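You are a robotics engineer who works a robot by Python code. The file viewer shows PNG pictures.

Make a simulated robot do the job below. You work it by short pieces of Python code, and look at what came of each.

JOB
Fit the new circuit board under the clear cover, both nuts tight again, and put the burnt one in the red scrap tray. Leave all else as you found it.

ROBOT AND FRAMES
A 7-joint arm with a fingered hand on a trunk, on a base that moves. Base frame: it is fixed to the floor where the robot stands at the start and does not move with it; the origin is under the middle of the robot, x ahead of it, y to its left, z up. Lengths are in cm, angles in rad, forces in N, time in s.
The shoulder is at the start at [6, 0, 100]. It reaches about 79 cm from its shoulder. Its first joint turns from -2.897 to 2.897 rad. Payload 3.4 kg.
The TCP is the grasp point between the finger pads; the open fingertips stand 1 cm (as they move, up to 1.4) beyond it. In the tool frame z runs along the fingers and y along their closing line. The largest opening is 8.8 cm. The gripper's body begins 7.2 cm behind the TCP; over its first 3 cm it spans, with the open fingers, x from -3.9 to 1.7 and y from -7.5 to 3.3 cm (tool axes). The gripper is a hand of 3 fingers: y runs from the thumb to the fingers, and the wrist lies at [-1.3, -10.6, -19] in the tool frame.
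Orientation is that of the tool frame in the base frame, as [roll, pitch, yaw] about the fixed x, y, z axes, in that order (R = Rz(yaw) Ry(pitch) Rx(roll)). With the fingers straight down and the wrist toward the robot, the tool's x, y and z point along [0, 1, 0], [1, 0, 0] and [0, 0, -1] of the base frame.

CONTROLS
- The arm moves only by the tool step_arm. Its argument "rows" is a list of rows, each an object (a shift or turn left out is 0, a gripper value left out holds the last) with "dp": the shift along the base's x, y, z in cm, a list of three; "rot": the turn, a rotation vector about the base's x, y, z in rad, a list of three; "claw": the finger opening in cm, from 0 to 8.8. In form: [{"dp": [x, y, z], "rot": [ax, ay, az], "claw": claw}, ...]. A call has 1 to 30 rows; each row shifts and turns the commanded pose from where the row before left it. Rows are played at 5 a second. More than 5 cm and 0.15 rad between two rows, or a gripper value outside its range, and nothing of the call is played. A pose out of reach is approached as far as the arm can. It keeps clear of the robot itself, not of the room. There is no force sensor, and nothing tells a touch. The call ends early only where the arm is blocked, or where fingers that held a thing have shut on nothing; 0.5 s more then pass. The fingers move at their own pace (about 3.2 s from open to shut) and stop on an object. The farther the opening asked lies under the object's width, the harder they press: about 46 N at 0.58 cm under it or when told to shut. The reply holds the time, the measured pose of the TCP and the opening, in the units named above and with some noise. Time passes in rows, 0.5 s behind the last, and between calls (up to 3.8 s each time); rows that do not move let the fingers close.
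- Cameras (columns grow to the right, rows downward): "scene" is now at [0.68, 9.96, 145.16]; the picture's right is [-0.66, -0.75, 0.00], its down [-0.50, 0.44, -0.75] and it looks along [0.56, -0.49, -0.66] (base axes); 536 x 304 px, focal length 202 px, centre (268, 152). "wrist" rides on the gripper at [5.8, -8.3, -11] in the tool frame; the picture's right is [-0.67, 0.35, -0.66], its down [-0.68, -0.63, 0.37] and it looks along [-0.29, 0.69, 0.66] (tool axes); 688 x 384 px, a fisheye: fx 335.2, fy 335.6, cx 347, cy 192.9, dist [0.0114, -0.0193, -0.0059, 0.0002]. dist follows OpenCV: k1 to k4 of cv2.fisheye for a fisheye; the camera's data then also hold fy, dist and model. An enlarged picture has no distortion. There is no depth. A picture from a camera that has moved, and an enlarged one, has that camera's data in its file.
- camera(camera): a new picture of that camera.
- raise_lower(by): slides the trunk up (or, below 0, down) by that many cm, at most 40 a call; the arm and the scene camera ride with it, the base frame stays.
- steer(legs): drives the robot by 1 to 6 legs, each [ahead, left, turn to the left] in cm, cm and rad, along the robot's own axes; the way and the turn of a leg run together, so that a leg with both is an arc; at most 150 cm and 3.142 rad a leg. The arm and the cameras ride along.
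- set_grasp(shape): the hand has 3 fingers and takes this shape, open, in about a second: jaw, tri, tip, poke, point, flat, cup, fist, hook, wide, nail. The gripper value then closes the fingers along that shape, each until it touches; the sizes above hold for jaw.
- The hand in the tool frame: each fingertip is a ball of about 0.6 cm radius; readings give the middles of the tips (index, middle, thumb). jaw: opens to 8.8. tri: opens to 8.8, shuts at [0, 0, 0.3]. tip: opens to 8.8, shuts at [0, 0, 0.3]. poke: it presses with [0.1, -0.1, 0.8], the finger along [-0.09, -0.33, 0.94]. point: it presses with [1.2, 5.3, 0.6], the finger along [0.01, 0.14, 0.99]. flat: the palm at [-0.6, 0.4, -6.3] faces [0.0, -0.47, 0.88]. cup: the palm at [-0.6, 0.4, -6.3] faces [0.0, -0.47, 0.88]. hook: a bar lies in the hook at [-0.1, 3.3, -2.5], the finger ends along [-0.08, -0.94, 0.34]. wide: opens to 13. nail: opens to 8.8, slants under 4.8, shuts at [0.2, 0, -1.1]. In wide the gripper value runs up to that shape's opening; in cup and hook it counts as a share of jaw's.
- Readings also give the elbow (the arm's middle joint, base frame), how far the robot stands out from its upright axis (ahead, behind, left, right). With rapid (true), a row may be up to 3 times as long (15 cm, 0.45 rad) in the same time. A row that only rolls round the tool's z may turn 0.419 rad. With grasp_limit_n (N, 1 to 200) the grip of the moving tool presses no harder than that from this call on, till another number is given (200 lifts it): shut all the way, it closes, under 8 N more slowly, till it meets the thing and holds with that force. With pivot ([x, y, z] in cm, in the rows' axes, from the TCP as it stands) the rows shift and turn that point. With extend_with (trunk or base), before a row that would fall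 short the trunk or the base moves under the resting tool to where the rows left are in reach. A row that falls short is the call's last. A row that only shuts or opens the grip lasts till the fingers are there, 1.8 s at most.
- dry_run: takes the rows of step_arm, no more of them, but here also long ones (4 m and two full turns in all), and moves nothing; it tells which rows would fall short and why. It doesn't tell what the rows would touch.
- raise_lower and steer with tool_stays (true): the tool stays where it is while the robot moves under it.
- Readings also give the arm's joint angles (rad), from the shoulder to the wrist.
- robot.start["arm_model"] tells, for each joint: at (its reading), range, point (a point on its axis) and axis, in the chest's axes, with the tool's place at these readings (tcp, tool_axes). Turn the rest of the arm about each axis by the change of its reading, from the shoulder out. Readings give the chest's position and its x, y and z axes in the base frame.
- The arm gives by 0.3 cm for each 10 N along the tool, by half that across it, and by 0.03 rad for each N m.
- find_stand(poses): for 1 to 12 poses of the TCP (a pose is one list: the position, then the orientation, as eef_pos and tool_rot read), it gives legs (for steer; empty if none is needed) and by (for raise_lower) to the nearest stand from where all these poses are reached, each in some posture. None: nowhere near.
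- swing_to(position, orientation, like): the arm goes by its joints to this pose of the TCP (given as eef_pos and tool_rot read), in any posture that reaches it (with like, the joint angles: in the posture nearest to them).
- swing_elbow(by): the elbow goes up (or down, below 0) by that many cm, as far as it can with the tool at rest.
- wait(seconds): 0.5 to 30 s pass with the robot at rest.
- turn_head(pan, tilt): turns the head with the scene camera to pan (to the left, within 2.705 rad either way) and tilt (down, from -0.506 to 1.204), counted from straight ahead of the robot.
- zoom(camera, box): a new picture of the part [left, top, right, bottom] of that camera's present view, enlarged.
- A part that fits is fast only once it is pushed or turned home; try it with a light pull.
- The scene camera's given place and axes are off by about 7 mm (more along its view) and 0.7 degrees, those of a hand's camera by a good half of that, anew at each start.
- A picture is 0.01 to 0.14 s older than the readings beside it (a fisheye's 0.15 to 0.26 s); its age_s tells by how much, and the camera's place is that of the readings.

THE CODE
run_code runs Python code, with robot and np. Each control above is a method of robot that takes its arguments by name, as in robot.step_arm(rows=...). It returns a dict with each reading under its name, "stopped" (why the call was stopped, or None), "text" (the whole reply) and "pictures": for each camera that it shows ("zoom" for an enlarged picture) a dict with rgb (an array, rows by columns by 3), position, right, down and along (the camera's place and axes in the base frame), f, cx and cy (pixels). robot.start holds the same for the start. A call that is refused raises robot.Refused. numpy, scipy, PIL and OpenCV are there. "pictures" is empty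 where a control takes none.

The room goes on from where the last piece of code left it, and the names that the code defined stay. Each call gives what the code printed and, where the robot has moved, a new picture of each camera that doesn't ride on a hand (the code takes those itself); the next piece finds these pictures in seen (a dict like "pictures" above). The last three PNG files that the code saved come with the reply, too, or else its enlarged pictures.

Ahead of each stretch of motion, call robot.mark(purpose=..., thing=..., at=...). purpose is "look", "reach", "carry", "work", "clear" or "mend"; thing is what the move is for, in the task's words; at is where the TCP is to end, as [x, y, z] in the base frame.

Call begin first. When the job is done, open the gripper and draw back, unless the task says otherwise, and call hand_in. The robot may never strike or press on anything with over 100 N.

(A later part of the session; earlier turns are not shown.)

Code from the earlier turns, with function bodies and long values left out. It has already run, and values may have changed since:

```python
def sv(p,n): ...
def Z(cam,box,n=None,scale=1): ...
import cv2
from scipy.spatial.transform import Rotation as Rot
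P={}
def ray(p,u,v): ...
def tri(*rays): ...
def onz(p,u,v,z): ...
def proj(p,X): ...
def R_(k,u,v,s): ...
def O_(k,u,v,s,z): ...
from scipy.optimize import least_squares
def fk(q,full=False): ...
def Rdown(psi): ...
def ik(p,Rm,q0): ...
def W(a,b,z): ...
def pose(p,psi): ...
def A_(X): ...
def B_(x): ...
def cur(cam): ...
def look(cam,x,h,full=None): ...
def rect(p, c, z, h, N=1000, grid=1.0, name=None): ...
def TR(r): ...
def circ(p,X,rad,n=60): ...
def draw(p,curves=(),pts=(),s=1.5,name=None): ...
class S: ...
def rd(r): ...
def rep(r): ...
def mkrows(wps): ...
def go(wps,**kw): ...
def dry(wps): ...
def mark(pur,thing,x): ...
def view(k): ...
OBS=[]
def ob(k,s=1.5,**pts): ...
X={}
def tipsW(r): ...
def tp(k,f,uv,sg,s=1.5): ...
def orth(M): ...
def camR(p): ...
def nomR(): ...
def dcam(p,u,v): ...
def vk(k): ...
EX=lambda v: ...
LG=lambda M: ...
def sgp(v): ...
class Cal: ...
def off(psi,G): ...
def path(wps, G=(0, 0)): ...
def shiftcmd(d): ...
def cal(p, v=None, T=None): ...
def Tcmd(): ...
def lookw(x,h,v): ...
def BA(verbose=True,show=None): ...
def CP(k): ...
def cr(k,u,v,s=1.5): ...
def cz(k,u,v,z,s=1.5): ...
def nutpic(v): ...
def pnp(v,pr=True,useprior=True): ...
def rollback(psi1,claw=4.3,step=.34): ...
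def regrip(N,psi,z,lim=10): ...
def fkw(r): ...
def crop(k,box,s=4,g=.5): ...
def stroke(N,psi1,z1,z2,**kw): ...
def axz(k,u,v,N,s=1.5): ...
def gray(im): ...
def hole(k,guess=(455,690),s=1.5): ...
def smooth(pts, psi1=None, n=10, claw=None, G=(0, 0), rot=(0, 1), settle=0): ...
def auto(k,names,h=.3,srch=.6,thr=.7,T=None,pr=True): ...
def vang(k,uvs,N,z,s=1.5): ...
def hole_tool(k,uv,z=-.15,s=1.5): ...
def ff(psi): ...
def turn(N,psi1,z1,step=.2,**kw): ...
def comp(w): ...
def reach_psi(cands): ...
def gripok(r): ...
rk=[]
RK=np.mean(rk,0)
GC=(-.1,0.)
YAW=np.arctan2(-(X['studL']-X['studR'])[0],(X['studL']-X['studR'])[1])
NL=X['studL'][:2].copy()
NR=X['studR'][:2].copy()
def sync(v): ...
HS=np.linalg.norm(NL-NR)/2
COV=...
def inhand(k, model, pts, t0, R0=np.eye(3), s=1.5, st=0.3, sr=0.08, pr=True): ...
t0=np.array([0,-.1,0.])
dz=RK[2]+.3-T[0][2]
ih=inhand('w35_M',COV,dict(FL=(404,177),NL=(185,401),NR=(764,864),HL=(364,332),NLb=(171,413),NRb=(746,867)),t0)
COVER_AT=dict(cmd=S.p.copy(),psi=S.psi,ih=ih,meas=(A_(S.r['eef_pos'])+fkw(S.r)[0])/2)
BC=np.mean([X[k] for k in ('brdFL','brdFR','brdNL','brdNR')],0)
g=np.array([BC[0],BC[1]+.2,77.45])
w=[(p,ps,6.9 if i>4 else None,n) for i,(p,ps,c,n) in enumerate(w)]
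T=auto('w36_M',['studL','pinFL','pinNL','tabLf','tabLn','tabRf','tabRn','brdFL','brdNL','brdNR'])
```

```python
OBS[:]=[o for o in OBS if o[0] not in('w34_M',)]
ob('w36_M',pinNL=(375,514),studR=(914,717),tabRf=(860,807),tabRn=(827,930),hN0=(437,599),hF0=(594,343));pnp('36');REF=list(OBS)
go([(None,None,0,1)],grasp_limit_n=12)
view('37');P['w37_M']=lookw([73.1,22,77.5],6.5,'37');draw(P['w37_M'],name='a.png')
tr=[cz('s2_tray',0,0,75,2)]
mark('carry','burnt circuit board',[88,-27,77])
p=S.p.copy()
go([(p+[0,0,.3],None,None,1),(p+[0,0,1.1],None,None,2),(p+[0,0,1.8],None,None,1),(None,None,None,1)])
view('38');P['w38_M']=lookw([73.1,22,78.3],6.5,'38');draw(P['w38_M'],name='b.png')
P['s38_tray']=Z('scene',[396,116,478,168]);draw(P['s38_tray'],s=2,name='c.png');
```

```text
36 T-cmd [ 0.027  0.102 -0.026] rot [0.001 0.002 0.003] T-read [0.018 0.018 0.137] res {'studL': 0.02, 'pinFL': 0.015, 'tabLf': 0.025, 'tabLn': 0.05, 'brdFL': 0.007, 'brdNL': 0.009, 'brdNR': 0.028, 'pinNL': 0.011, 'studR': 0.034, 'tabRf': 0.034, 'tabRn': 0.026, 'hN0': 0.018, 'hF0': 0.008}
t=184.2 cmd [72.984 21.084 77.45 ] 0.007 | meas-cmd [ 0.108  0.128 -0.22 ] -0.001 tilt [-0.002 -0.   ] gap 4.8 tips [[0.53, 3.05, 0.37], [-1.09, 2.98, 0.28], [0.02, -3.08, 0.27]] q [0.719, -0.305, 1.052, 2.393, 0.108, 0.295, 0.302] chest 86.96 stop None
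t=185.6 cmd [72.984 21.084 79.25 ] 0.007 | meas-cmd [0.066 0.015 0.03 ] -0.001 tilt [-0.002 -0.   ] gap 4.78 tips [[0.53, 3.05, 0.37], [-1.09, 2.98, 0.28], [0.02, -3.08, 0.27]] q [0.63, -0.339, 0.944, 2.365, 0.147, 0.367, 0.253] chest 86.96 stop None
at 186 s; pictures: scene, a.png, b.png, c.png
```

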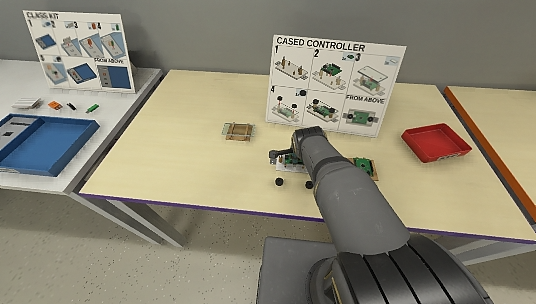

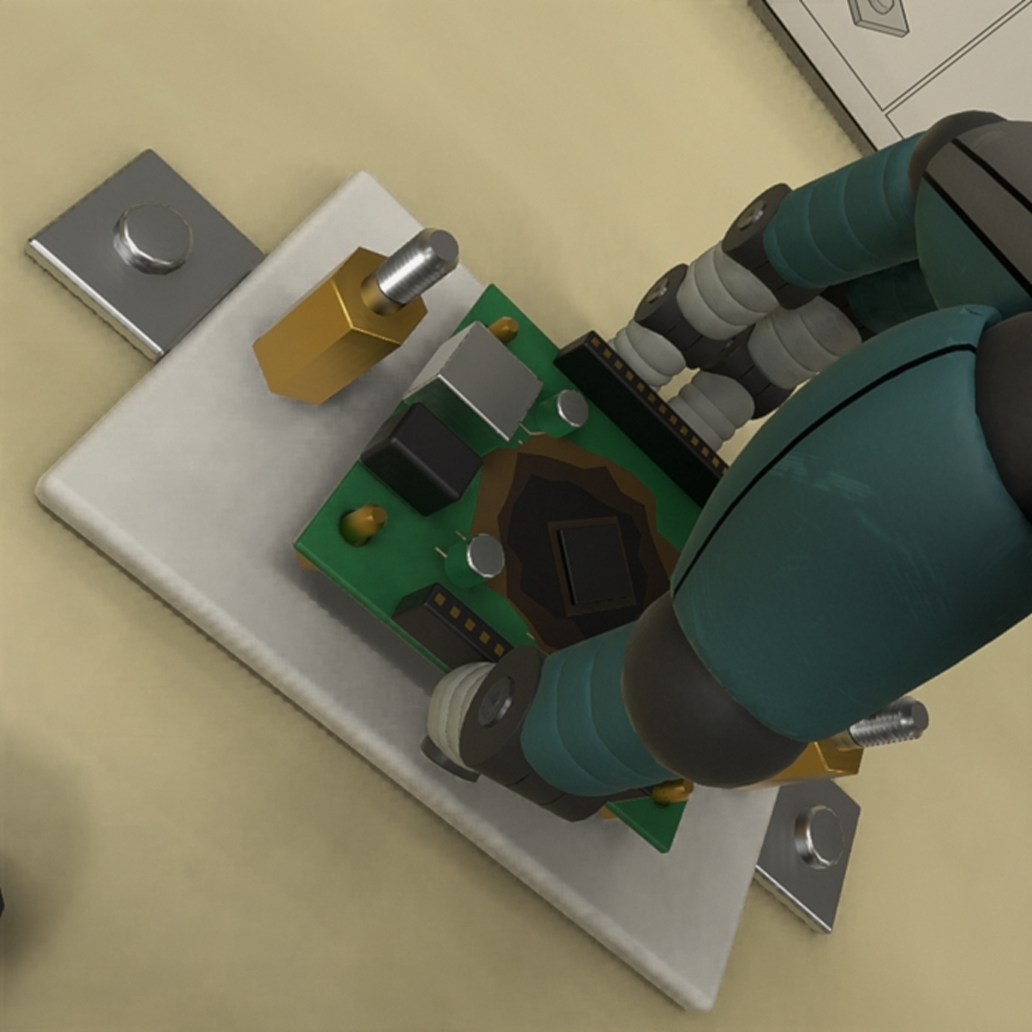

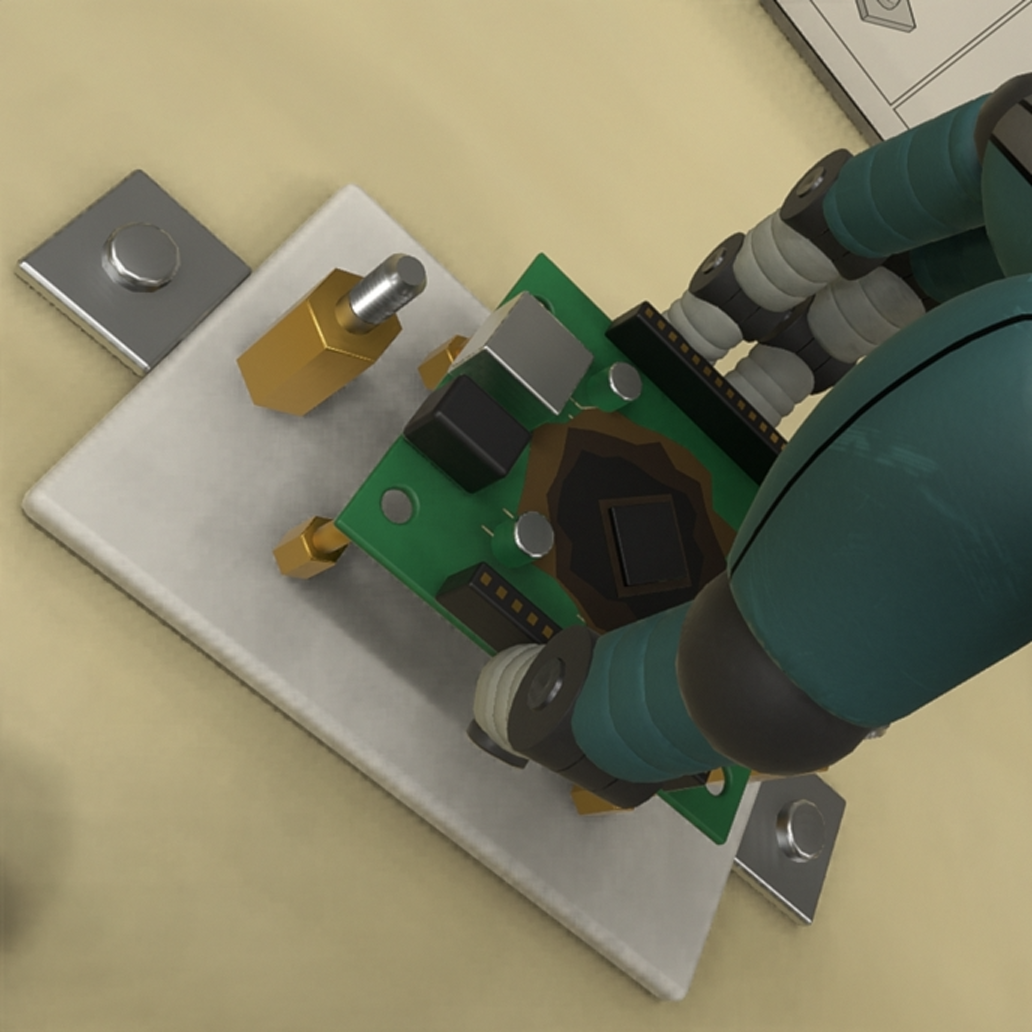

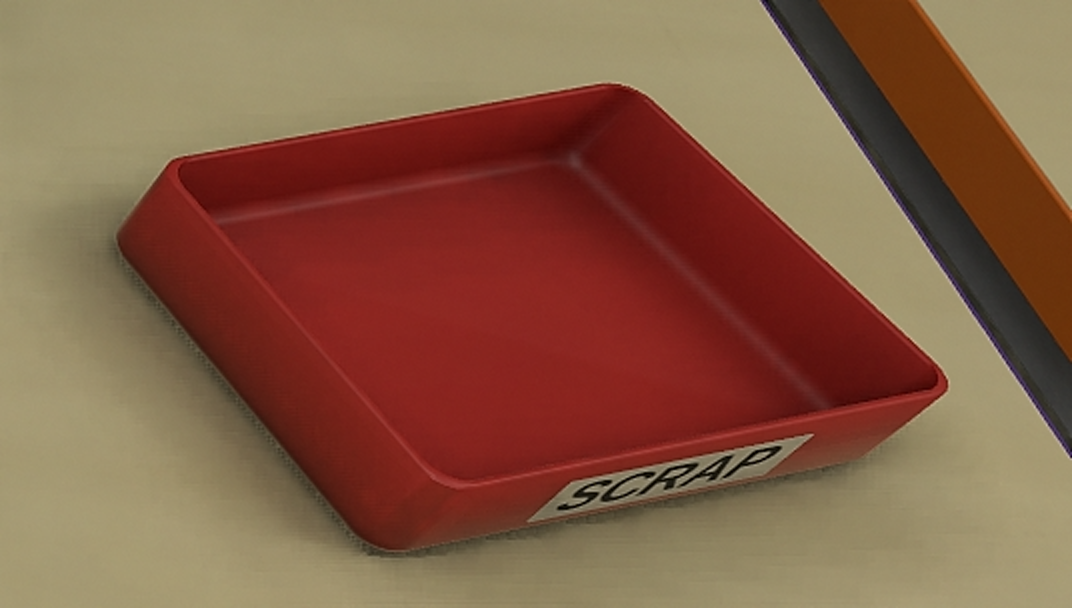

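```python
b0=cz('s38_tray',117,245,75.06,2);zr=axz('s38_tray',168,163,b0[:2],2);print(b0,zr)
cs=np.array([cz('s38_tray',*uv,zr[0],2) for uv in [(160,160),(627,80),(960,385),(440,493)]]);print(cs,cs.mean(0),np.linalg.norm(cs-np.roll(cs,1,0),axis=1))
TY=np.arctan2(*(cs[0]-cs[3]+cs[1]-cs[2])[1::-1]);print(TY)
print('sign',[cz('s38',*uv,75.06,1) for uv in [(266,121),(378,138)]])
BRD={k:Rot.from_rotvec([0,0,-YAW]).apply(X[k]-BC) for k in ('brdFL','brdFR','brdNL','brdNR','hF0','hF15','hN0','hN15','pinFL','pinFR','pinNL','pinNR')};print(BRD)
BRD={'FL':[2.65,3.365,0],'FR':[2.65,-3.365,0],'NL':[-2.65,3.365,0],'NR':[-2.65,-3.365,0],'hF0':[2.472,1.745,.863],'hF15':[2.472,-2.06,.863],'hN0':[-2.472,1.745,.863],'hN15':[-2.472,-2.06,.863],'oNL':[-1.98,2.89,0],'oNR':[-1.98,-2.89,0],'oFL':[1.79,2.89,0],'oFR':[1.2,-2.89,0]}
tb=np.array([0,-.3,-.68])
inhand('w37_M',BRD,dict(FL=(492,283),NL=(298,543),NR=(669,850),hF0=(596,342),hN0=(440,598)),tb)
ih=inhand('w38_M',BRD,dict(FL=(541,252),NL=(337,521),NR=(726,841),hF0=(650,313),hN0=(485,579),oNL=(400,505)),tb)
TC=cs.mean(0)
g=np.array([TC[0]-.5,TC[1]+1,0])
w=smooth([S.p+[0,0,2.7],[74,14,84],[77,-10,84],g+[-1.5,2.5,83],g+[0,0,80.5],g+[0,0,77.5]],TY-.0,22,rot=(.2,.8),settle=1);dry(w)
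w=smooth([S.p+[0,0,2.7],[74,14,84],[77,-10,84],g+[-1.5,2.5,83],g+[0,0,80.5],g+[0,0,76.3]],0.,22,rot=(.2,.8),settle=1);dry(w)
```

```text
[ 89.495 -18.108  75.06 ] (np.float64(78.585), 0.263)
[[ 89.76  -17.694  78.585]
 [ 95.048 -33.348  78.585]
 [ 83.107 -37.538  78.585]
 [ 77.48  -21.523  78.585]] [ 86.349 -27.526  78.585] [12.863 16.523 12.655 16.975]
0.31970778988626775
sign [array([92.303, 32.721, 75.06 ]), array([87.968, -9.466, 75.06 ])]
{'brdFL': array([ 2.641,  3.364, -0.013]), 'brdFR': array([ 2.654, -3.359,  0.012]), 'brdNL': array([-2.648,  3.366, -0.008]), 'brdNR': array([-2.647, -3.371,  0.01 ]), 'hF0': array([2.473, 1.745, 0.868]), 'hF15': array([ 2.469, -2.059,  0.876]), 'hN0': array([-2.468,  1.744,  0.859]), 'hN15': array([-2.478, -2.06 ,  0.85 ]), 'pinFL': array([1.794, 2.891, 0.554]), 'pinFR': array([ 1.207, -2.902,  0.546]), 'pinNL': array([-1.976,  2.887,  0.545]), 'pinNR': array([-1.988, -2.894,  0.545])}
in hand [-0.03  -0.302 -0.603] rot [-0.003 -0.001  0.005] sd [0.021 0.013 0.026 0.005 0.005 0.002] res [0.009 0.003 0.002 0.012 0.003]
in hand [-0.053 -0.311 -0.604] rot [-0.014 -0.006  0.001] sd [0.02  0.012 0.025 0.005 0.005 0.002] res [0.017 0.013 0.006 0.021 0.001 0.01 ]
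every row is in reach
fingertips at the last pose, as now bent (base frame): [[73.6, -55.5, 77.1], [73.5, -57.0, 77.1], [67.5, -55.7, 77.1]]
every row is in reach
fingertips at the last pose, as now bent (base frame): [[73.5, -56.5, 75.9], [73.0, -57.9, 75.9], [67.7, -54.7, 75.9]]
at 186 s; pictures: scene
```

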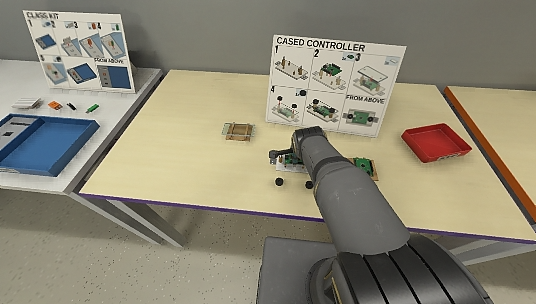

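```python
g=np.array([TC[0]-.7,TC[1]+.7,0])
mark('carry','burnt circuit board',g+[0,0,76.3])
w=smooth([S.p+[0,0,2.7],[74,14,84],[77,-10,84],g+[-1.5,2.5,83],g+[0,0,80.5],g+[0,0,78]],-.55,20,rot=(.2,.8),settle=1);dry(w)
go(w)
view('39');sv(P['w39'],'a.png');P['s39_tray']=Z('scene',[396,116,478,168]);draw(P['s39_tray'],s=2,name='c.png')
P['w39_M']=lookw([g[0],g[1],77],9,'39');draw(P['w39_M'],name='b.png');
```

```text
every row is in reach
fingertips at the last pose, as now bent (base frame): [[72.5, -58.2, 77.6], [71.3, -59.1, 77.6], [68.4, -53.6, 77.6]]
t=190.1 cmd [ 85.649 -26.826  78.   ] -0.550 | meas-cmd [0.362 0.046 0.23 ] -0.001 tilt [-0.004 -0.001] gap 4.76 tips [[0.53, 3.05, 0.37], [-1.09, 2.98, 0.28], [0.02, -3.08, 0.27]] q [0.724, 0.67, 0.028, 1.269, 0.136, 0.569, -0.244] chest 86.82 stop None
at 190 s; pictures: scene, a.png, c.png, b.png
```

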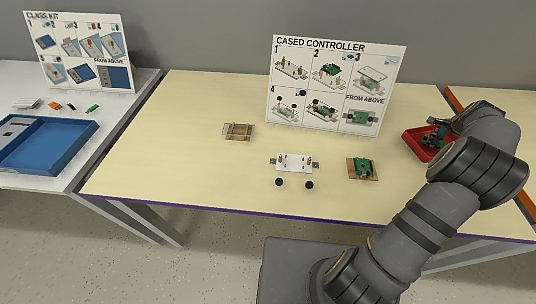

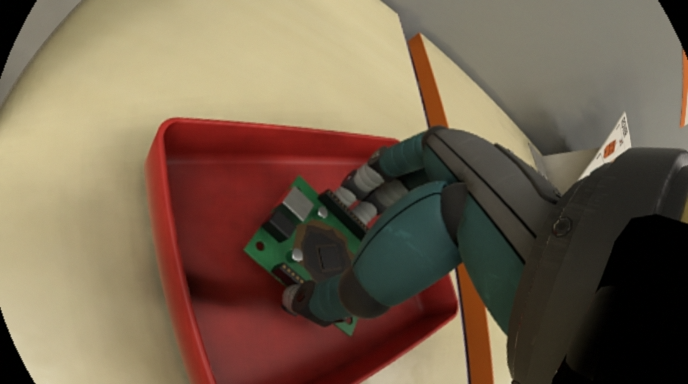

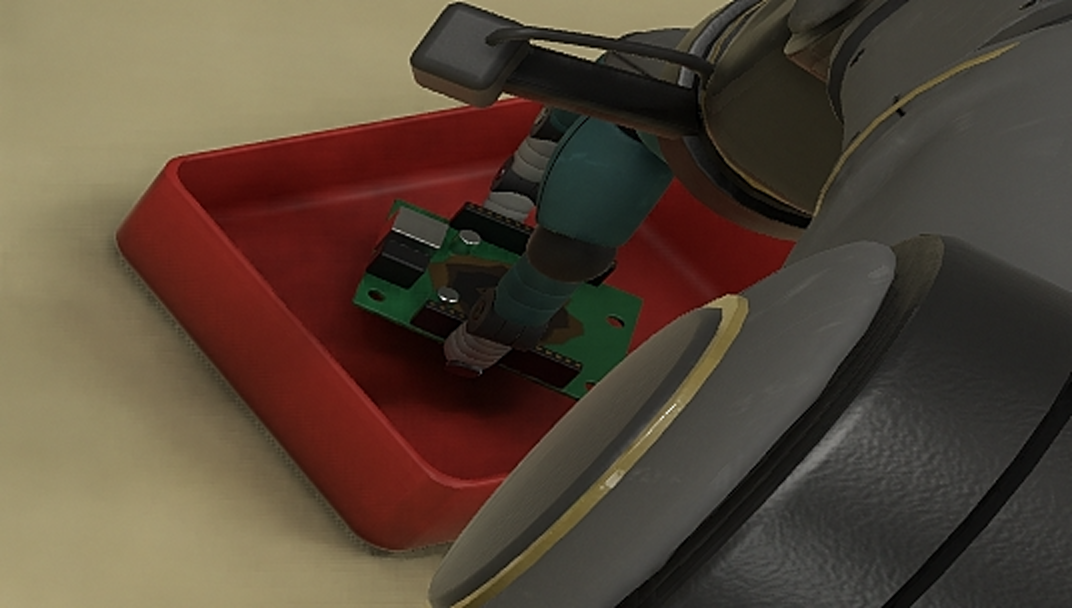

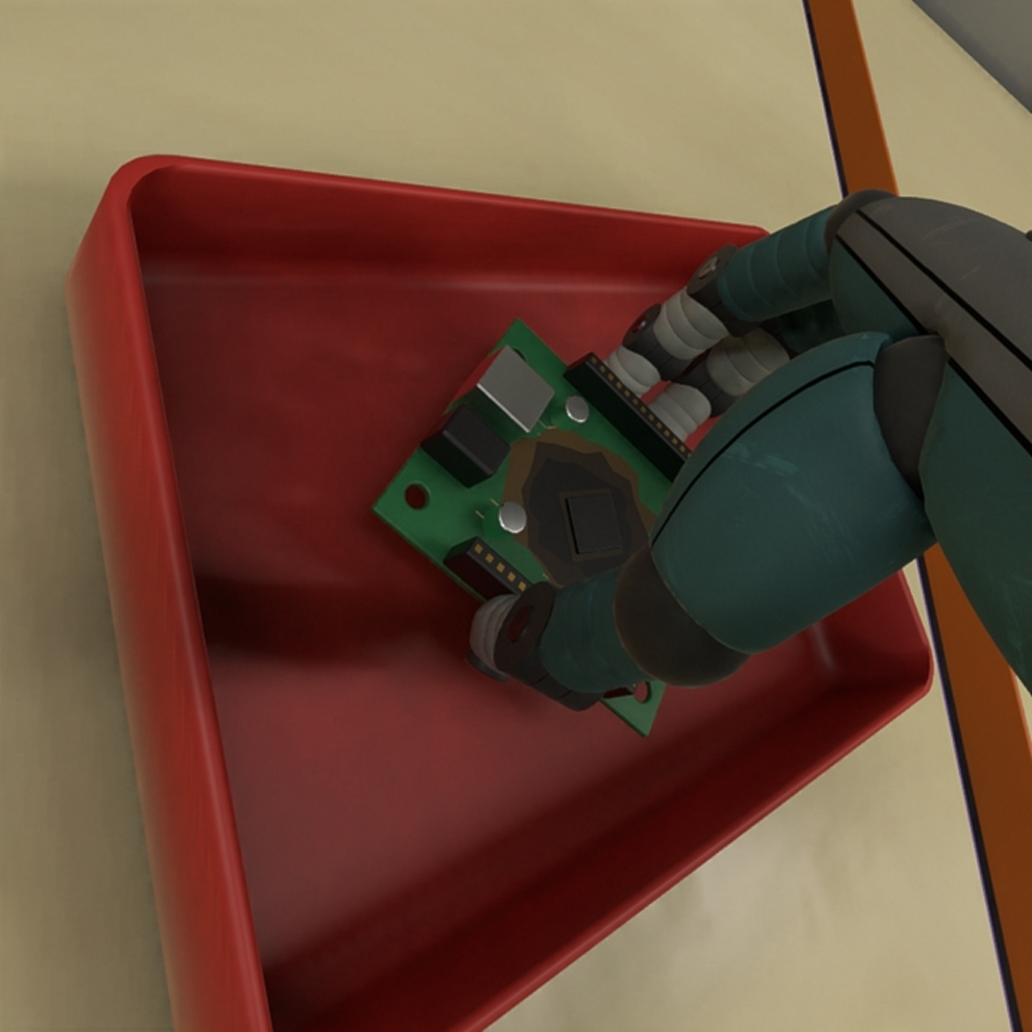

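```python
P['s39_ctl']=Z('scene',[266,146,326,192]);draw(P['s39_ctl'],s=2,name='c.png')
go([(S.p+[0,0,-1.4],None,None,2),(S.p+[0,0,-1.85],None,None,2),(None,None,None,1),(None,None,6.6,1)])
view('40');P['w40_M']=lookw([g[0],g[1],76],8,'40');draw(P['w40_M'],s=1,name='b.png')
NC=np.mean([X[k] for k in ('ncFL','ncFR','ncNL','ncNR')],0);d=X['ncFL']+X['ncNL']-X['ncFR']-X['ncNR'];NY=np.arctan2(d[1],d[0])%(2*np.pi)-np.pi/2;print(NC,NY)
gn=NC+Rot.from_rotvec([0,0,NY]).apply([0.02,.25,.66])
mark('reach','new circuit board',gn)
w=smooth([S.p+[0,0,4],[82,-21,83],[74.5,-4,82.5],gn+[0,0,3.5],gn+[0,0,1.5]],NY,20,rot=(.18,.92),settle=2)
w=[(p,ps,6.9 if i>5 else None,n) for i,(p,ps,c,n) in enumerate(w)]
dry(w);go(w)
view('41');P['w41_M']=lookw(NC+[0,0,.5],6,'41');draw(P['w41_M'],name='a.png');
```

```text
t=192.7 cmd [ 85.649 -26.826  76.15 ] -0.550 | meas-cmd [0.026 0.055 0.09 ] -0.002 tilt [ 0.004 -0.008] gap 6.74 tips [[0.58, 3.75, 0.43], [-0.8, 4.01, 0.24], [0.0, -3.77, 0.28]] q [0.731, 0.686, 0.037, 1.307, 0.143, 0.506, -0.26] chest 86.82 stop None
[73.139 -1.004 76.605] 1.5772290763721593
every row is in reach
fingertips at the last pose, as now bent (base frame): [[68.6, -23.7, 78.3], [70.0, -23.9, 78.4], [66.4, -30.9, 78.4]]
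t=197.2 cmd [72.889 -0.985 78.765] 1.577 | meas-cmd [ 0.221  0.112 -0.245] -0.003 tilt [-0.002 -0.004] gap 6.87 tips [[0.48, 4.03, 0.3], [-0.91, 4.1, 0.33], [0.01, -4.12, 0.19]] q [1.148, 0.473, 0.759, 1.719, 0.272, 1.349, -2.07] chest 86.78 stop None
at 197 s; pictures: scene, c.png, b.png, a.png
```

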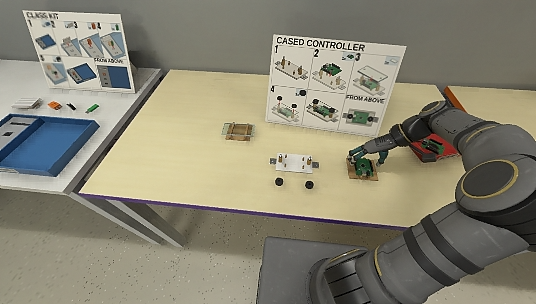

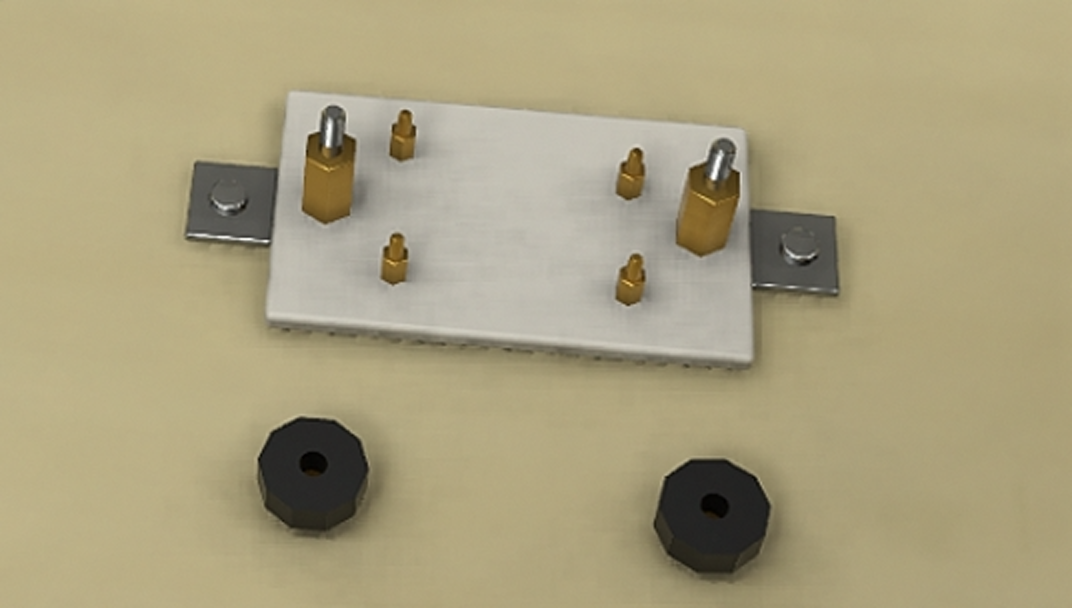

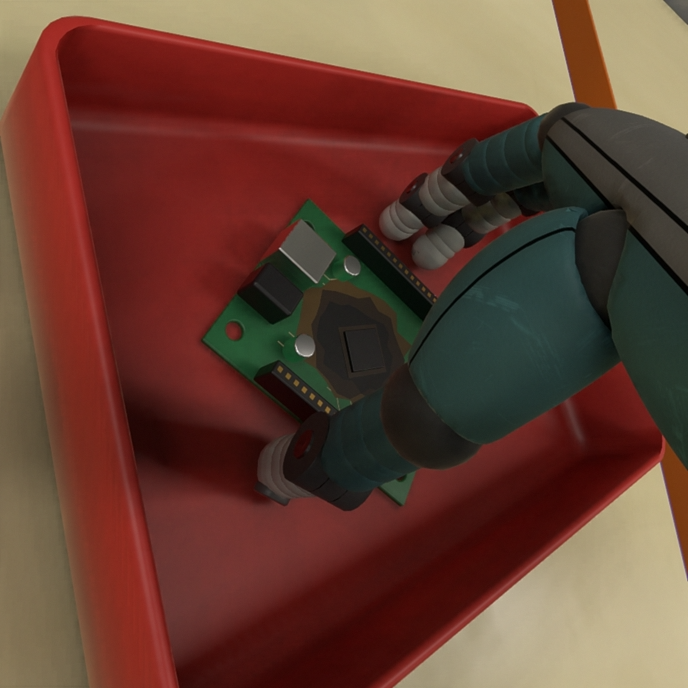

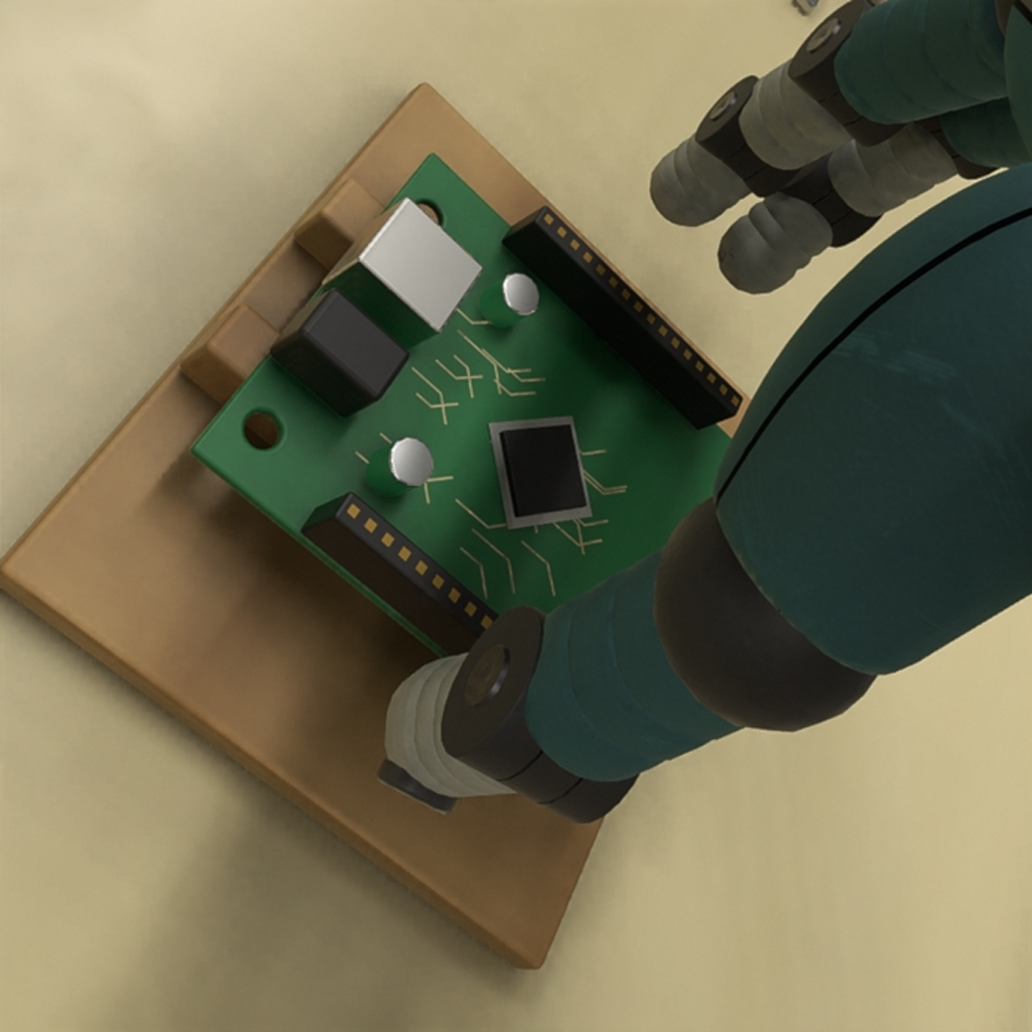

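```python
ih=inhand('w41_M',BRD,dict(FL=(433,152),NL=(194,446),hF0=(548,218),hF15=(735,401),hN0=(353,511),oNL=(266,428)),np.array([0,-.3,-2.05]),sr=.01)
d=ih[0]-np.array([-.04,-.28,-.62]);dw=Rot.from_rotvec([0,0,S.psi]).apply(d);print(dw)
if np.abs(dw[:2]).max()<.6 and -1.9<dw[2]<-1:
    go([(S.p+dw*[1,1,.8],S.psi+LG(ih[1])[2],None,2),(S.p+dw,None,6.2,1),(None,None,None,1),(None,None,0,1)],grasp_limit_n=12)
    view('42');P['w42_M']=lookw(NC+[0,0,.5],6,'42');draw(P['w42_M'],name='a.png')
    P['s42_n']=Z('scene',[338,148,392,182]);draw(P['s42_n'],s=2,name='b.png')
```

```text
in hand [-0.107  0.067 -1.898] rot [ 0.001 -0.002  0.001] sd [0.032 0.014 0.046 0.005 0.006 0.002] res [0.008 0.013 0.009 0.001 0.014 0.021]
[-0.346 -0.069 -1.278]
t=199.5 cmd [72.543 -1.055 77.487] 1.578 | meas-cmd [ 0.102 -0.193 -0.027] -0.004 tilt [-0.002 -0.004] gap 4.81 tips [[0.52, 2.96, 0.22], [-0.86, 3.05, 0.29], [0.01, -3.17, 0.37]] q [1.154, 0.483, 0.75, 1.744, 0.265, 1.321, -2.091] chest 86.78 stop None
at 200 s; pictures: scene, a.png, b.png
```

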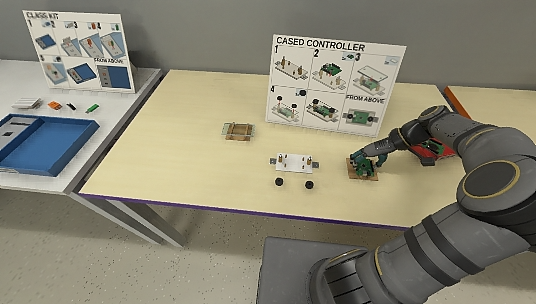

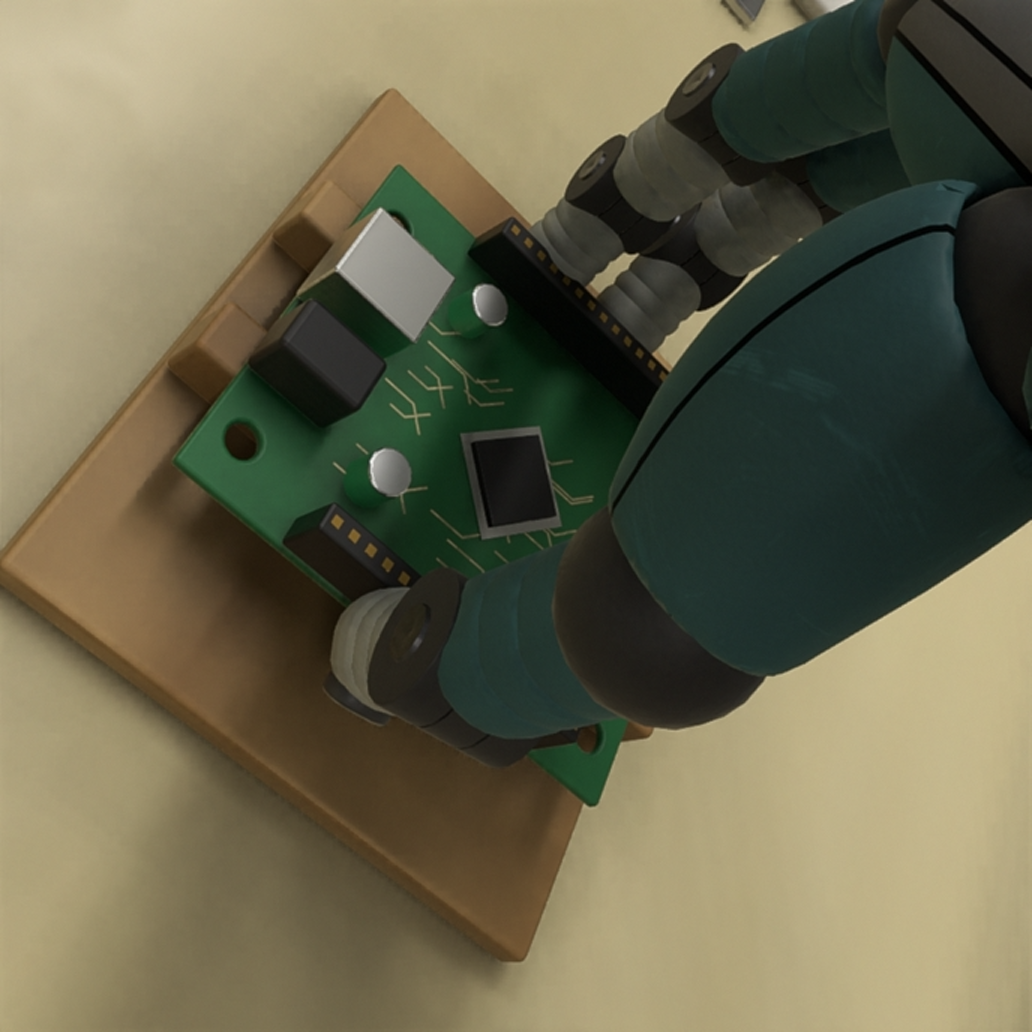

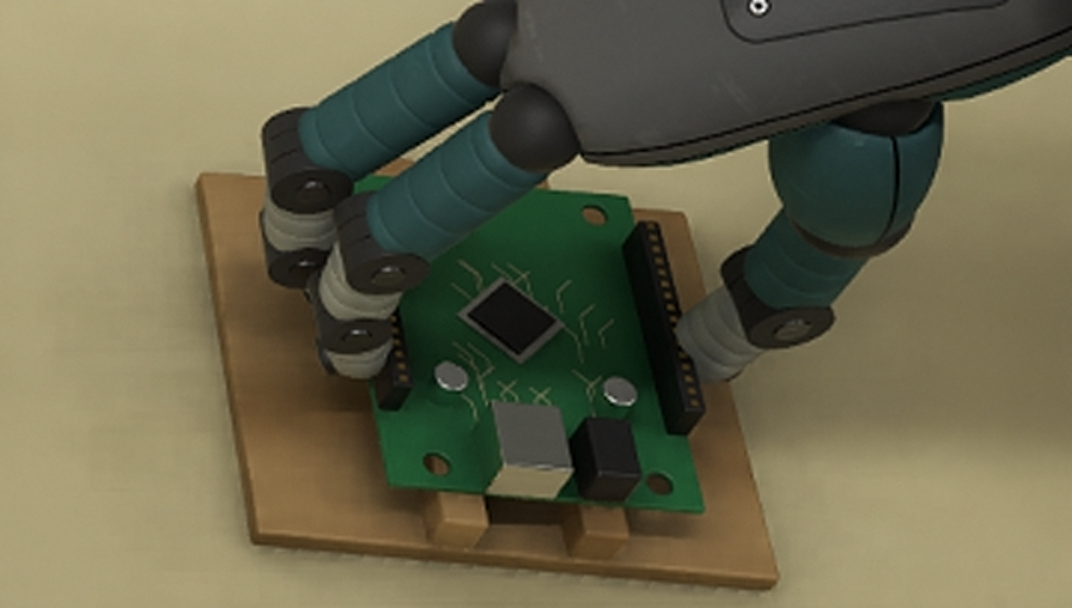

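```python
ih=inhand('w42_M',BRD,dict(FL=(399,163),NL=(177,457),NR=(597,802),hF0=(516,229),hN0=(337,522),oNL=(245,440)),tb)
gt=BC-Rot.from_rotvec([0,0,YAW]).apply(ih[0])
mark('carry','new circuit board',gt)
w=smooth([S.p+[0,0,3],[72.8,5,82.3],[73,17.5,82.6],gt+[0,0,3.8],gt+[0,0,1.7]],YAW,22,rot=(.15,.8),settle=3)
dry(w);go(w)
view('43');P['w43_M']=lookw([73.1,22,78.3],6.5,'43');draw(P['w43_M'],name='a.png')
T=auto('w43_M',['studL','tabLf','tabLn','tabRf','tabRn']);
```

```text
in hand [-0.083 -0.309 -0.764] rot [-0.004 -0.007  0.007] sd [0.02  0.012 0.026 0.005 0.005 0.002] res [0.011 0.017 0.005 0.009 0.011 0.01 ]
every row is in reach
fingertips at the last pose, as now bent (base frame): [[78.9, -7.3, 78.8], [78.4, -8.6, 78.8], [73.0, -5.6, 78.8]]
t=205.5 cmd [73.065 21.194 79.214] 0.007 | meas-cmd [-0.009  0.112 -0.004] 0.002 tilt [-0.001  0.002] gap 4.78 tips [[0.52, 2.96, 0.22], [-0.89, 2.86, 0.31], [0.01, -3.17, 0.37]] q [0.737, -0.393, 1.028, 2.361, 0.335, 0.382, 0.089] chest 86.89 stop None
43 T-cmd [ 0.032 -0.022  0.119] rot [ 0.003  0.    -0.   ] T-read [ 0.066 -0.1    0.092] res {'studL': 0.002, 'tabLf': 0.002}
{'studL': 0.96, 'tabLf': 1.0, 'tabRf': 0.41, 'tabRn': 0.27}
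at 206 s; pictures: scene, a.png
```

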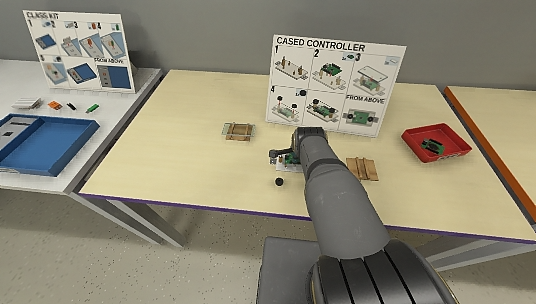

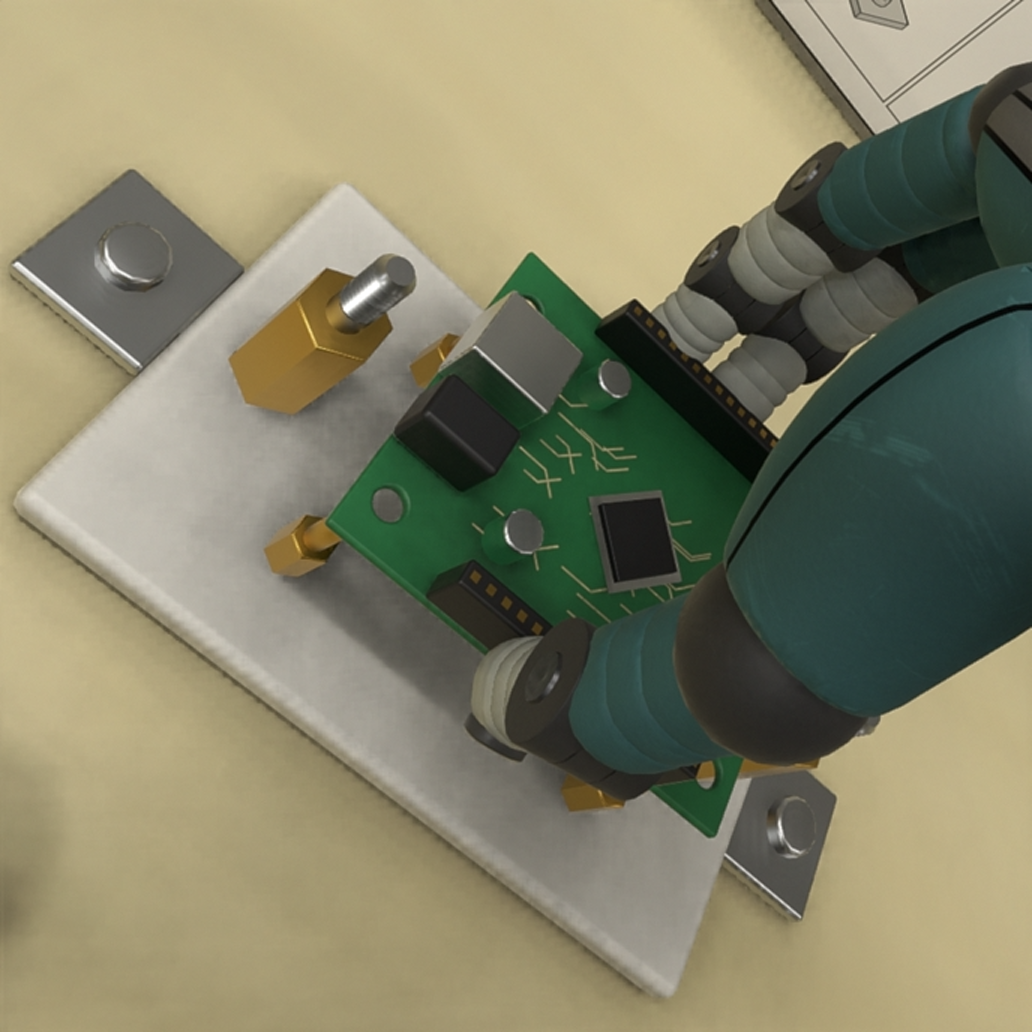

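```python
loc=dict(studL=((443,244),79.469),studR=((914,717),79.464),tabLf=((148,150),75.34),tabLn=((27,241),75.34),tabRf=((860,807),75.36),tabRn=((827,930),75.36),rivL=((156,232),75.6),rivR=((824,835),75.6),post=((355,331),77.97),plNL=((40,487),75.66),plFL=((362,171),75.66),plNR=((712,1005),75.66),tabLi=((160,354),75.34),tabLj=((263,258),75.5))
LN=[]
for n,(uv,z) in loc.items():
    X['L_'+n]=cz('w36_M',*uv,z);REF.append(('w36_M','L_'+n,(uv[0]+.5)/1.5-.5,(uv[1]+.5)/1.5-.5));LN.append('L_'+n)
LN.remove('L_tabLj');LN.remove('L_tabLi')
def world(v,ih):
    t,Rm=Cal.T[v];Rh=Rm@Rdown(0).T;return t+Rh@ih[0],Rh@ih[1]
OBS[:]=[o for o in OBS if o[0]!='w43_M']
res={}
for v,pts in (('37',dict(FL=(492,283),NL=(298,543),NR=(669,850),hF0=(596,342),hN0=(440,598))),('38',dict(FL=(541,252),NL=(337,521),NR=(726,841),hF0=(650,313),hN0=(485,579),oNL=(400,505))),('43',dict(FL=(531,251),NL=(327,519),NR=(716,836),hF0=(639,311),hN0=(475,577),oNL=(390,503)))):
    auto('w%s_M'%v,LN,thr=.8,srch=.4);ih=inhand('w%s_M'%v,BRD,pts,tb);t,Rm=world(v,ih);res[v]=(t,Rm);print('==',v,t-BC,LG(Rm))
```

```text
37 T-cmd [ 0.023  0.106 -0.048] rot [0.001 0.001 0.003] T-read [0.016 0.017 0.115] res {'L_studL': 0.002, 'L_studR': 0.001, 'L_tabLf': 0.003, 'L_tabLn': 0.007, 'L_tabRf': 0.007, 'L_tabRn': 0.002, 'L_rivL': 0.002, 'L_rivR': 0.002, 'L_post': 0.001, 'L_plNL': 0.002, 'L_plFL': 0.002, 'L_plNR': 0.002}
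{'L_studL': 1.0, 'L_studR': 0.99, 'L_tabLf': 1.0, 'L_tabLn': 0.99, 'L_tabRf': 1.0, 'L_tabRn': 0.99, 'L_rivL': 0.98, 'L_rivR': 0.99, 'L_post': 1.0, 'L_plNL': 0.99, 'L_plFL': 0.99, 'L_plNR': 1.0}
in hand [-0.03  -0.302 -0.603] rot [-0.003 -0.001  0.005] sd [0.021 0.013 0.026 0.005 0.005 0.002] res [0.009 0.003 0.002 0.012 0.003]
== 37 [-0.005  0.004  0.048] [-0.002  0.001  0.015]
38 T-cmd [0.007 0.069 0.017] rot [0.001 0.002 0.003] T-read [-0.039  0.014  0.05 ] res {'L_studL': 0.005, 'L_tabLf': 0.01, 'L_tabLn': 0.114, 'L_tabRf': 0.007, 'L_tabRn': 0.016, 'L_rivL': 0.007, 'L_rivR': 0.017, 'L_post': 0.005, 'L_plFL': 0.022, 'L_plNR': 0.143}
{'L_studL': 0.96, 'L_studR': 0.5, 'L_tabLf': 1.0, 'L_tabLn': 0.92, 'L_tabRf': 1.0, 'L_tabRn': 0.99, 'L_rivL': 0.98, 'L_rivR': 0.99, 'L_post': 0.91, 'L_plNL': 0.8, 'L_plFL': 0.98, 'L_plNR': 0.91}
in hand [-0.053 -0.311 -0.604] rot [-0.014 -0.006  0.001] sd [0.02  0.012 0.025 0.005 0.005 0.002] res [0.017 0.013 0.006 0.021 0.001 0.01 ]
== 38 [-0.044 -0.042  1.912] [-0.013 -0.004  0.011]
43 T-cmd [ 0.036 -0.012  0.158] rot [0.003 0.001 0.005] T-read [ 0.069 -0.089  0.131] res {'L_studL': 0.005, 'L_tabLf': 0.008, 'L_tabRf': 0.011, 'L_tabRn': 0.004, 'L_rivL': 0.008, 'L_rivR': 0.007, 'L_post': 0.008, 'L_plFL': 0.011}
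{'L_studL': 0.96, 'L_studR': 0.45, 'L_tabLf': 1.0, 'L_tabRf': 1.0, 'L_tabRn': 0.98, 'L_rivL': 0.97, 'L_rivR': 0.99, 'L_post': 0.88, 'L_plNL': 0.39, 'L_plFL': 0.98, 'L_plNR': 0.47}
in hand [-0.144 -0.342 -0.718] rot [-0.018 -0.001  0.001] sd [0.02  0.012 0.026 0.005 0.005 0.002] res [0.014 0.019 0.01  0.019 0.009 0.007]
== 43 [-0.024 -0.043  1.903] [-0.015  0.001  0.012]
at 206 s; pictures: none, as the robot has not moved
```

```python
def track(k0,k1,pts,h=14,sr=14,s=1.5):
    # follow points of a held thing from one wrist zoom to another (camera frame)
    a,b=P[k0],P[k1];sc=a['f']/b['f']
    M=np.array([[sc,0,a['cx']-sc*b['cx']],[0,sc,a['cy']-sc*b['cy']]])
    ib=gray(cv2.warpAffine(np.asarray(b['rgb']).astype('uint8'),M,(688,688),flags=cv2.INTER_CUBIC));ia=gray(np.asarray(a['rgb']));out={};q={}
    for n,(u,v) in pts.items():
        u,v=(u+.5)/s-.5,(v+.5)/s-.5
        m=cv2.matchTemplate(cv2.resize(cv2.getRectSubPix(ib,(2*(h+sr),)*2,(u,v)),None,fx=3,fy=3),cv2.resize(cv2.getRectSubPix(ia,(2*h,)*2,(u,v)),None,fx=3,fy=3),cv2.TM_CCOEFF_NORMED)
        _,mx,_,l=cv2.minMaxLoc(m);q[n]=round(mx,2)
        if mx>.75:
            u1=(u+l[0]/3-sr-M[0,2])/sc;v1=(v+l[1]/3-sr-M[1,2])/sc;out[n]=(round((u1+.5)*s-.5,1),round((v1+.5)*s-.5,1))
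    print(q);return out
B43=dict(FL=(531,251),NL=(327,519),NR=(716,836),hF0=(639,311),hN0=(475,577),oNL=(390,503))
go([(S.p+[.02,.04,-.8],None,None,2),(S.p+[.02,.04,-1.05],None,None,1),(None,None,None,2)])
view('44');P['w44_M']=lookw([72.8,22,77.3],7,'44');draw(P['w44_M'],name='a.png')
auto('w44_M',LN,thr=.8,srch=.4);pts=track('w43_M','w44_M',B43,sr=6);ih=inhand('w44_M',BRD,pts,tb);t,Rm=world('44',ih);print('==',t-res['37'][0],LG(Rm))
```

```text
t=206.6 cmd [73.085 21.234 78.164] 0.007 | meas-cmd [ 0.056  0.019 -0.024] 0.002 tilt [-0.001  0.002] gap 4.78 tips [[0.52, 2.96, 0.22], [-0.89, 2.86, 0.31], [0.01, -3.17, 0.37]] q [0.775, -0.372, 1.084, 2.379, 0.321, 0.337, 0.11] chest 86.89 stop None
44 T-cmd [-0.002  0.073  0.065] rot [0.003 0.002 0.005] T-read [-0.026  0.054  0.068] res {'L_studL': 0.003, 'L_tabLf': 0.001, 'L_tabRf': 0.002, 'L_tabRn': 0.001, 'L_rivL': 0.001, 'L_rivR': 0.001, 'L_post': 0.003, 'L_plNL': 0.006, 'L_plFL': 0.002}
{'L_studL': 0.97, 'L_studR': 0.78, 'L_tabLf': 1.0, 'L_tabLn': 0.41, 'L_tabRf': 1.0, 'L_tabRn': 0.99, 'L_rivL': 0.98, 'L_rivR': 0.99, 'L_post': 0.97, 'L_plNL': 0.99, 'L_plFL': 0.99, 'L_plNR': 0.47}
{'FL': 1.0, 'NL': 0.82, 'NR': 0.86, 'hF0': 1.0, 'hN0': 0.99, 'oNL': 0.48}
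in hand [-0.158 -0.332 -0.697] rot [-0.004  0.001  0.   ] sd [0.021 0.013 0.026 0.005 0.005 0.002] res [0.014 0.011 0.008 0.018 0.008]
== [-0.051  0.087  0.732] [-0.001  0.002  0.012]
at 207 s; pictures: scene, a.png
```

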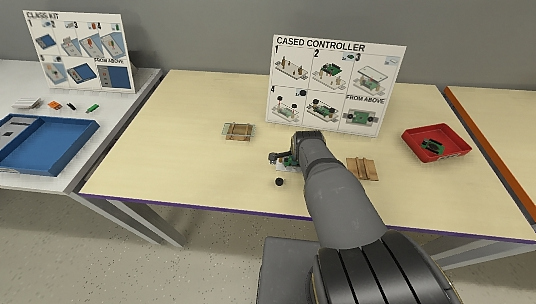

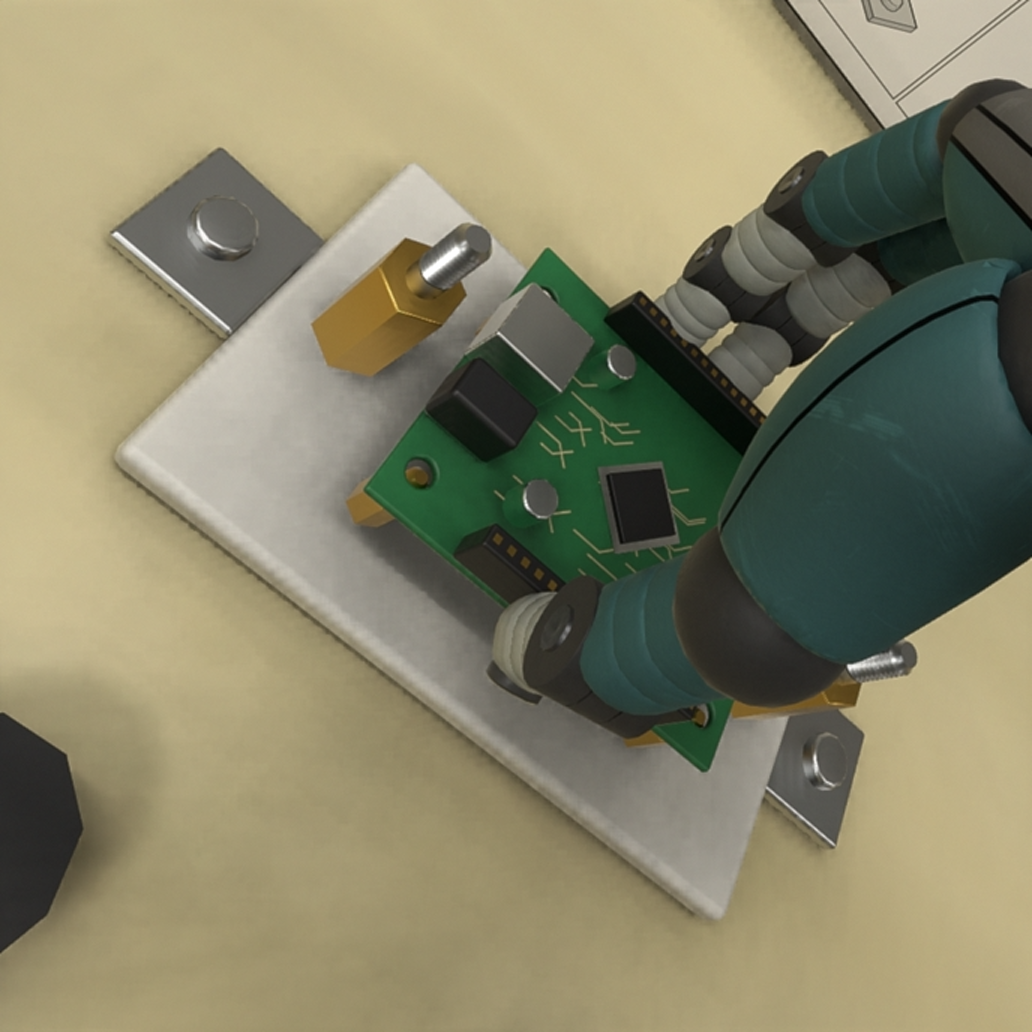

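```python
p=S.p.copy()
go([(p+[.04,-.07,-.2],None,None,1),(p+[.05,-.09,-.92],None,None,3),(None,None,None,2)])
view('45');P['w45_M']=lookw([72.8,22,77.3],7,'45');draw(P['w45_M'],name='a.png')
auto('w45_M',LN,thr=.8,srch=.4);pts=track('w43_M','w45_M',B43,sr=10);ih=inhand('w45_M',BRD,pts,tb);t,Rm=world('45',ih);print('==',t-res['37'][0],LG(Rm))
```

```text
t=208.0 cmd [73.135 21.144 77.244] 0.007 | meas-cmd [0.106 0.126 0.246] 0.001 tilt [0.001 0.003] gap 4.77 tips [[0.47, 2.8, 0.24], [-0.89, 2.86, 0.31], [-0.08, -3.26, 0.23]] q [0.819, -0.354, 1.133, 2.386, 0.307, 0.305, 0.127] chest 86.9 stop None
45 T-cmd [0.03  0.095 0.232] rot [ 0.004 -0.     0.002] T-read [-0.027  0.007 -0.028] res {'L_studL': 0.001, 'L_studR': 0.003, 'L_tabLf': 0.002, 'L_tabRf': 0.005, 'L_tabRn': 0.003, 'L_rivL': 0.002, 'L_rivR': 0.005, 'L_post': 0.001, 'L_plNL': 0.002, 'L_plFL': 0.009}
{'L_studL': 0.99, 'L_studR': 0.94, 'L_tabLf': 1.0, 'L_tabLn': 0.41, 'L_tabRf': 1.0, 'L_tabRn': 0.99, 'L_rivL': 0.98, 'L_rivR': 0.98, 'L_post': 0.99, 'L_plNL': 0.99, 'L_plFL': 0.99, 'L_plNR': 0.49}
{'FL': 0.98, 'NL': 0.65, 'NR': 0.87, 'hF0': 1.0, 'hN0': 0.98, 'oNL': 0.65}
in hand [-0.217 -0.363 -0.646] rot [-0.005  0.001  0.006] sd [0.022 0.014 0.027 0.005 0.005 0.003] res [0.008 0.001 0.009 0.001]
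== [-0.028 -0.011  0.03 ] [-0.001  0.001  0.015]
at 208 s; pictures: scene, a.png
```

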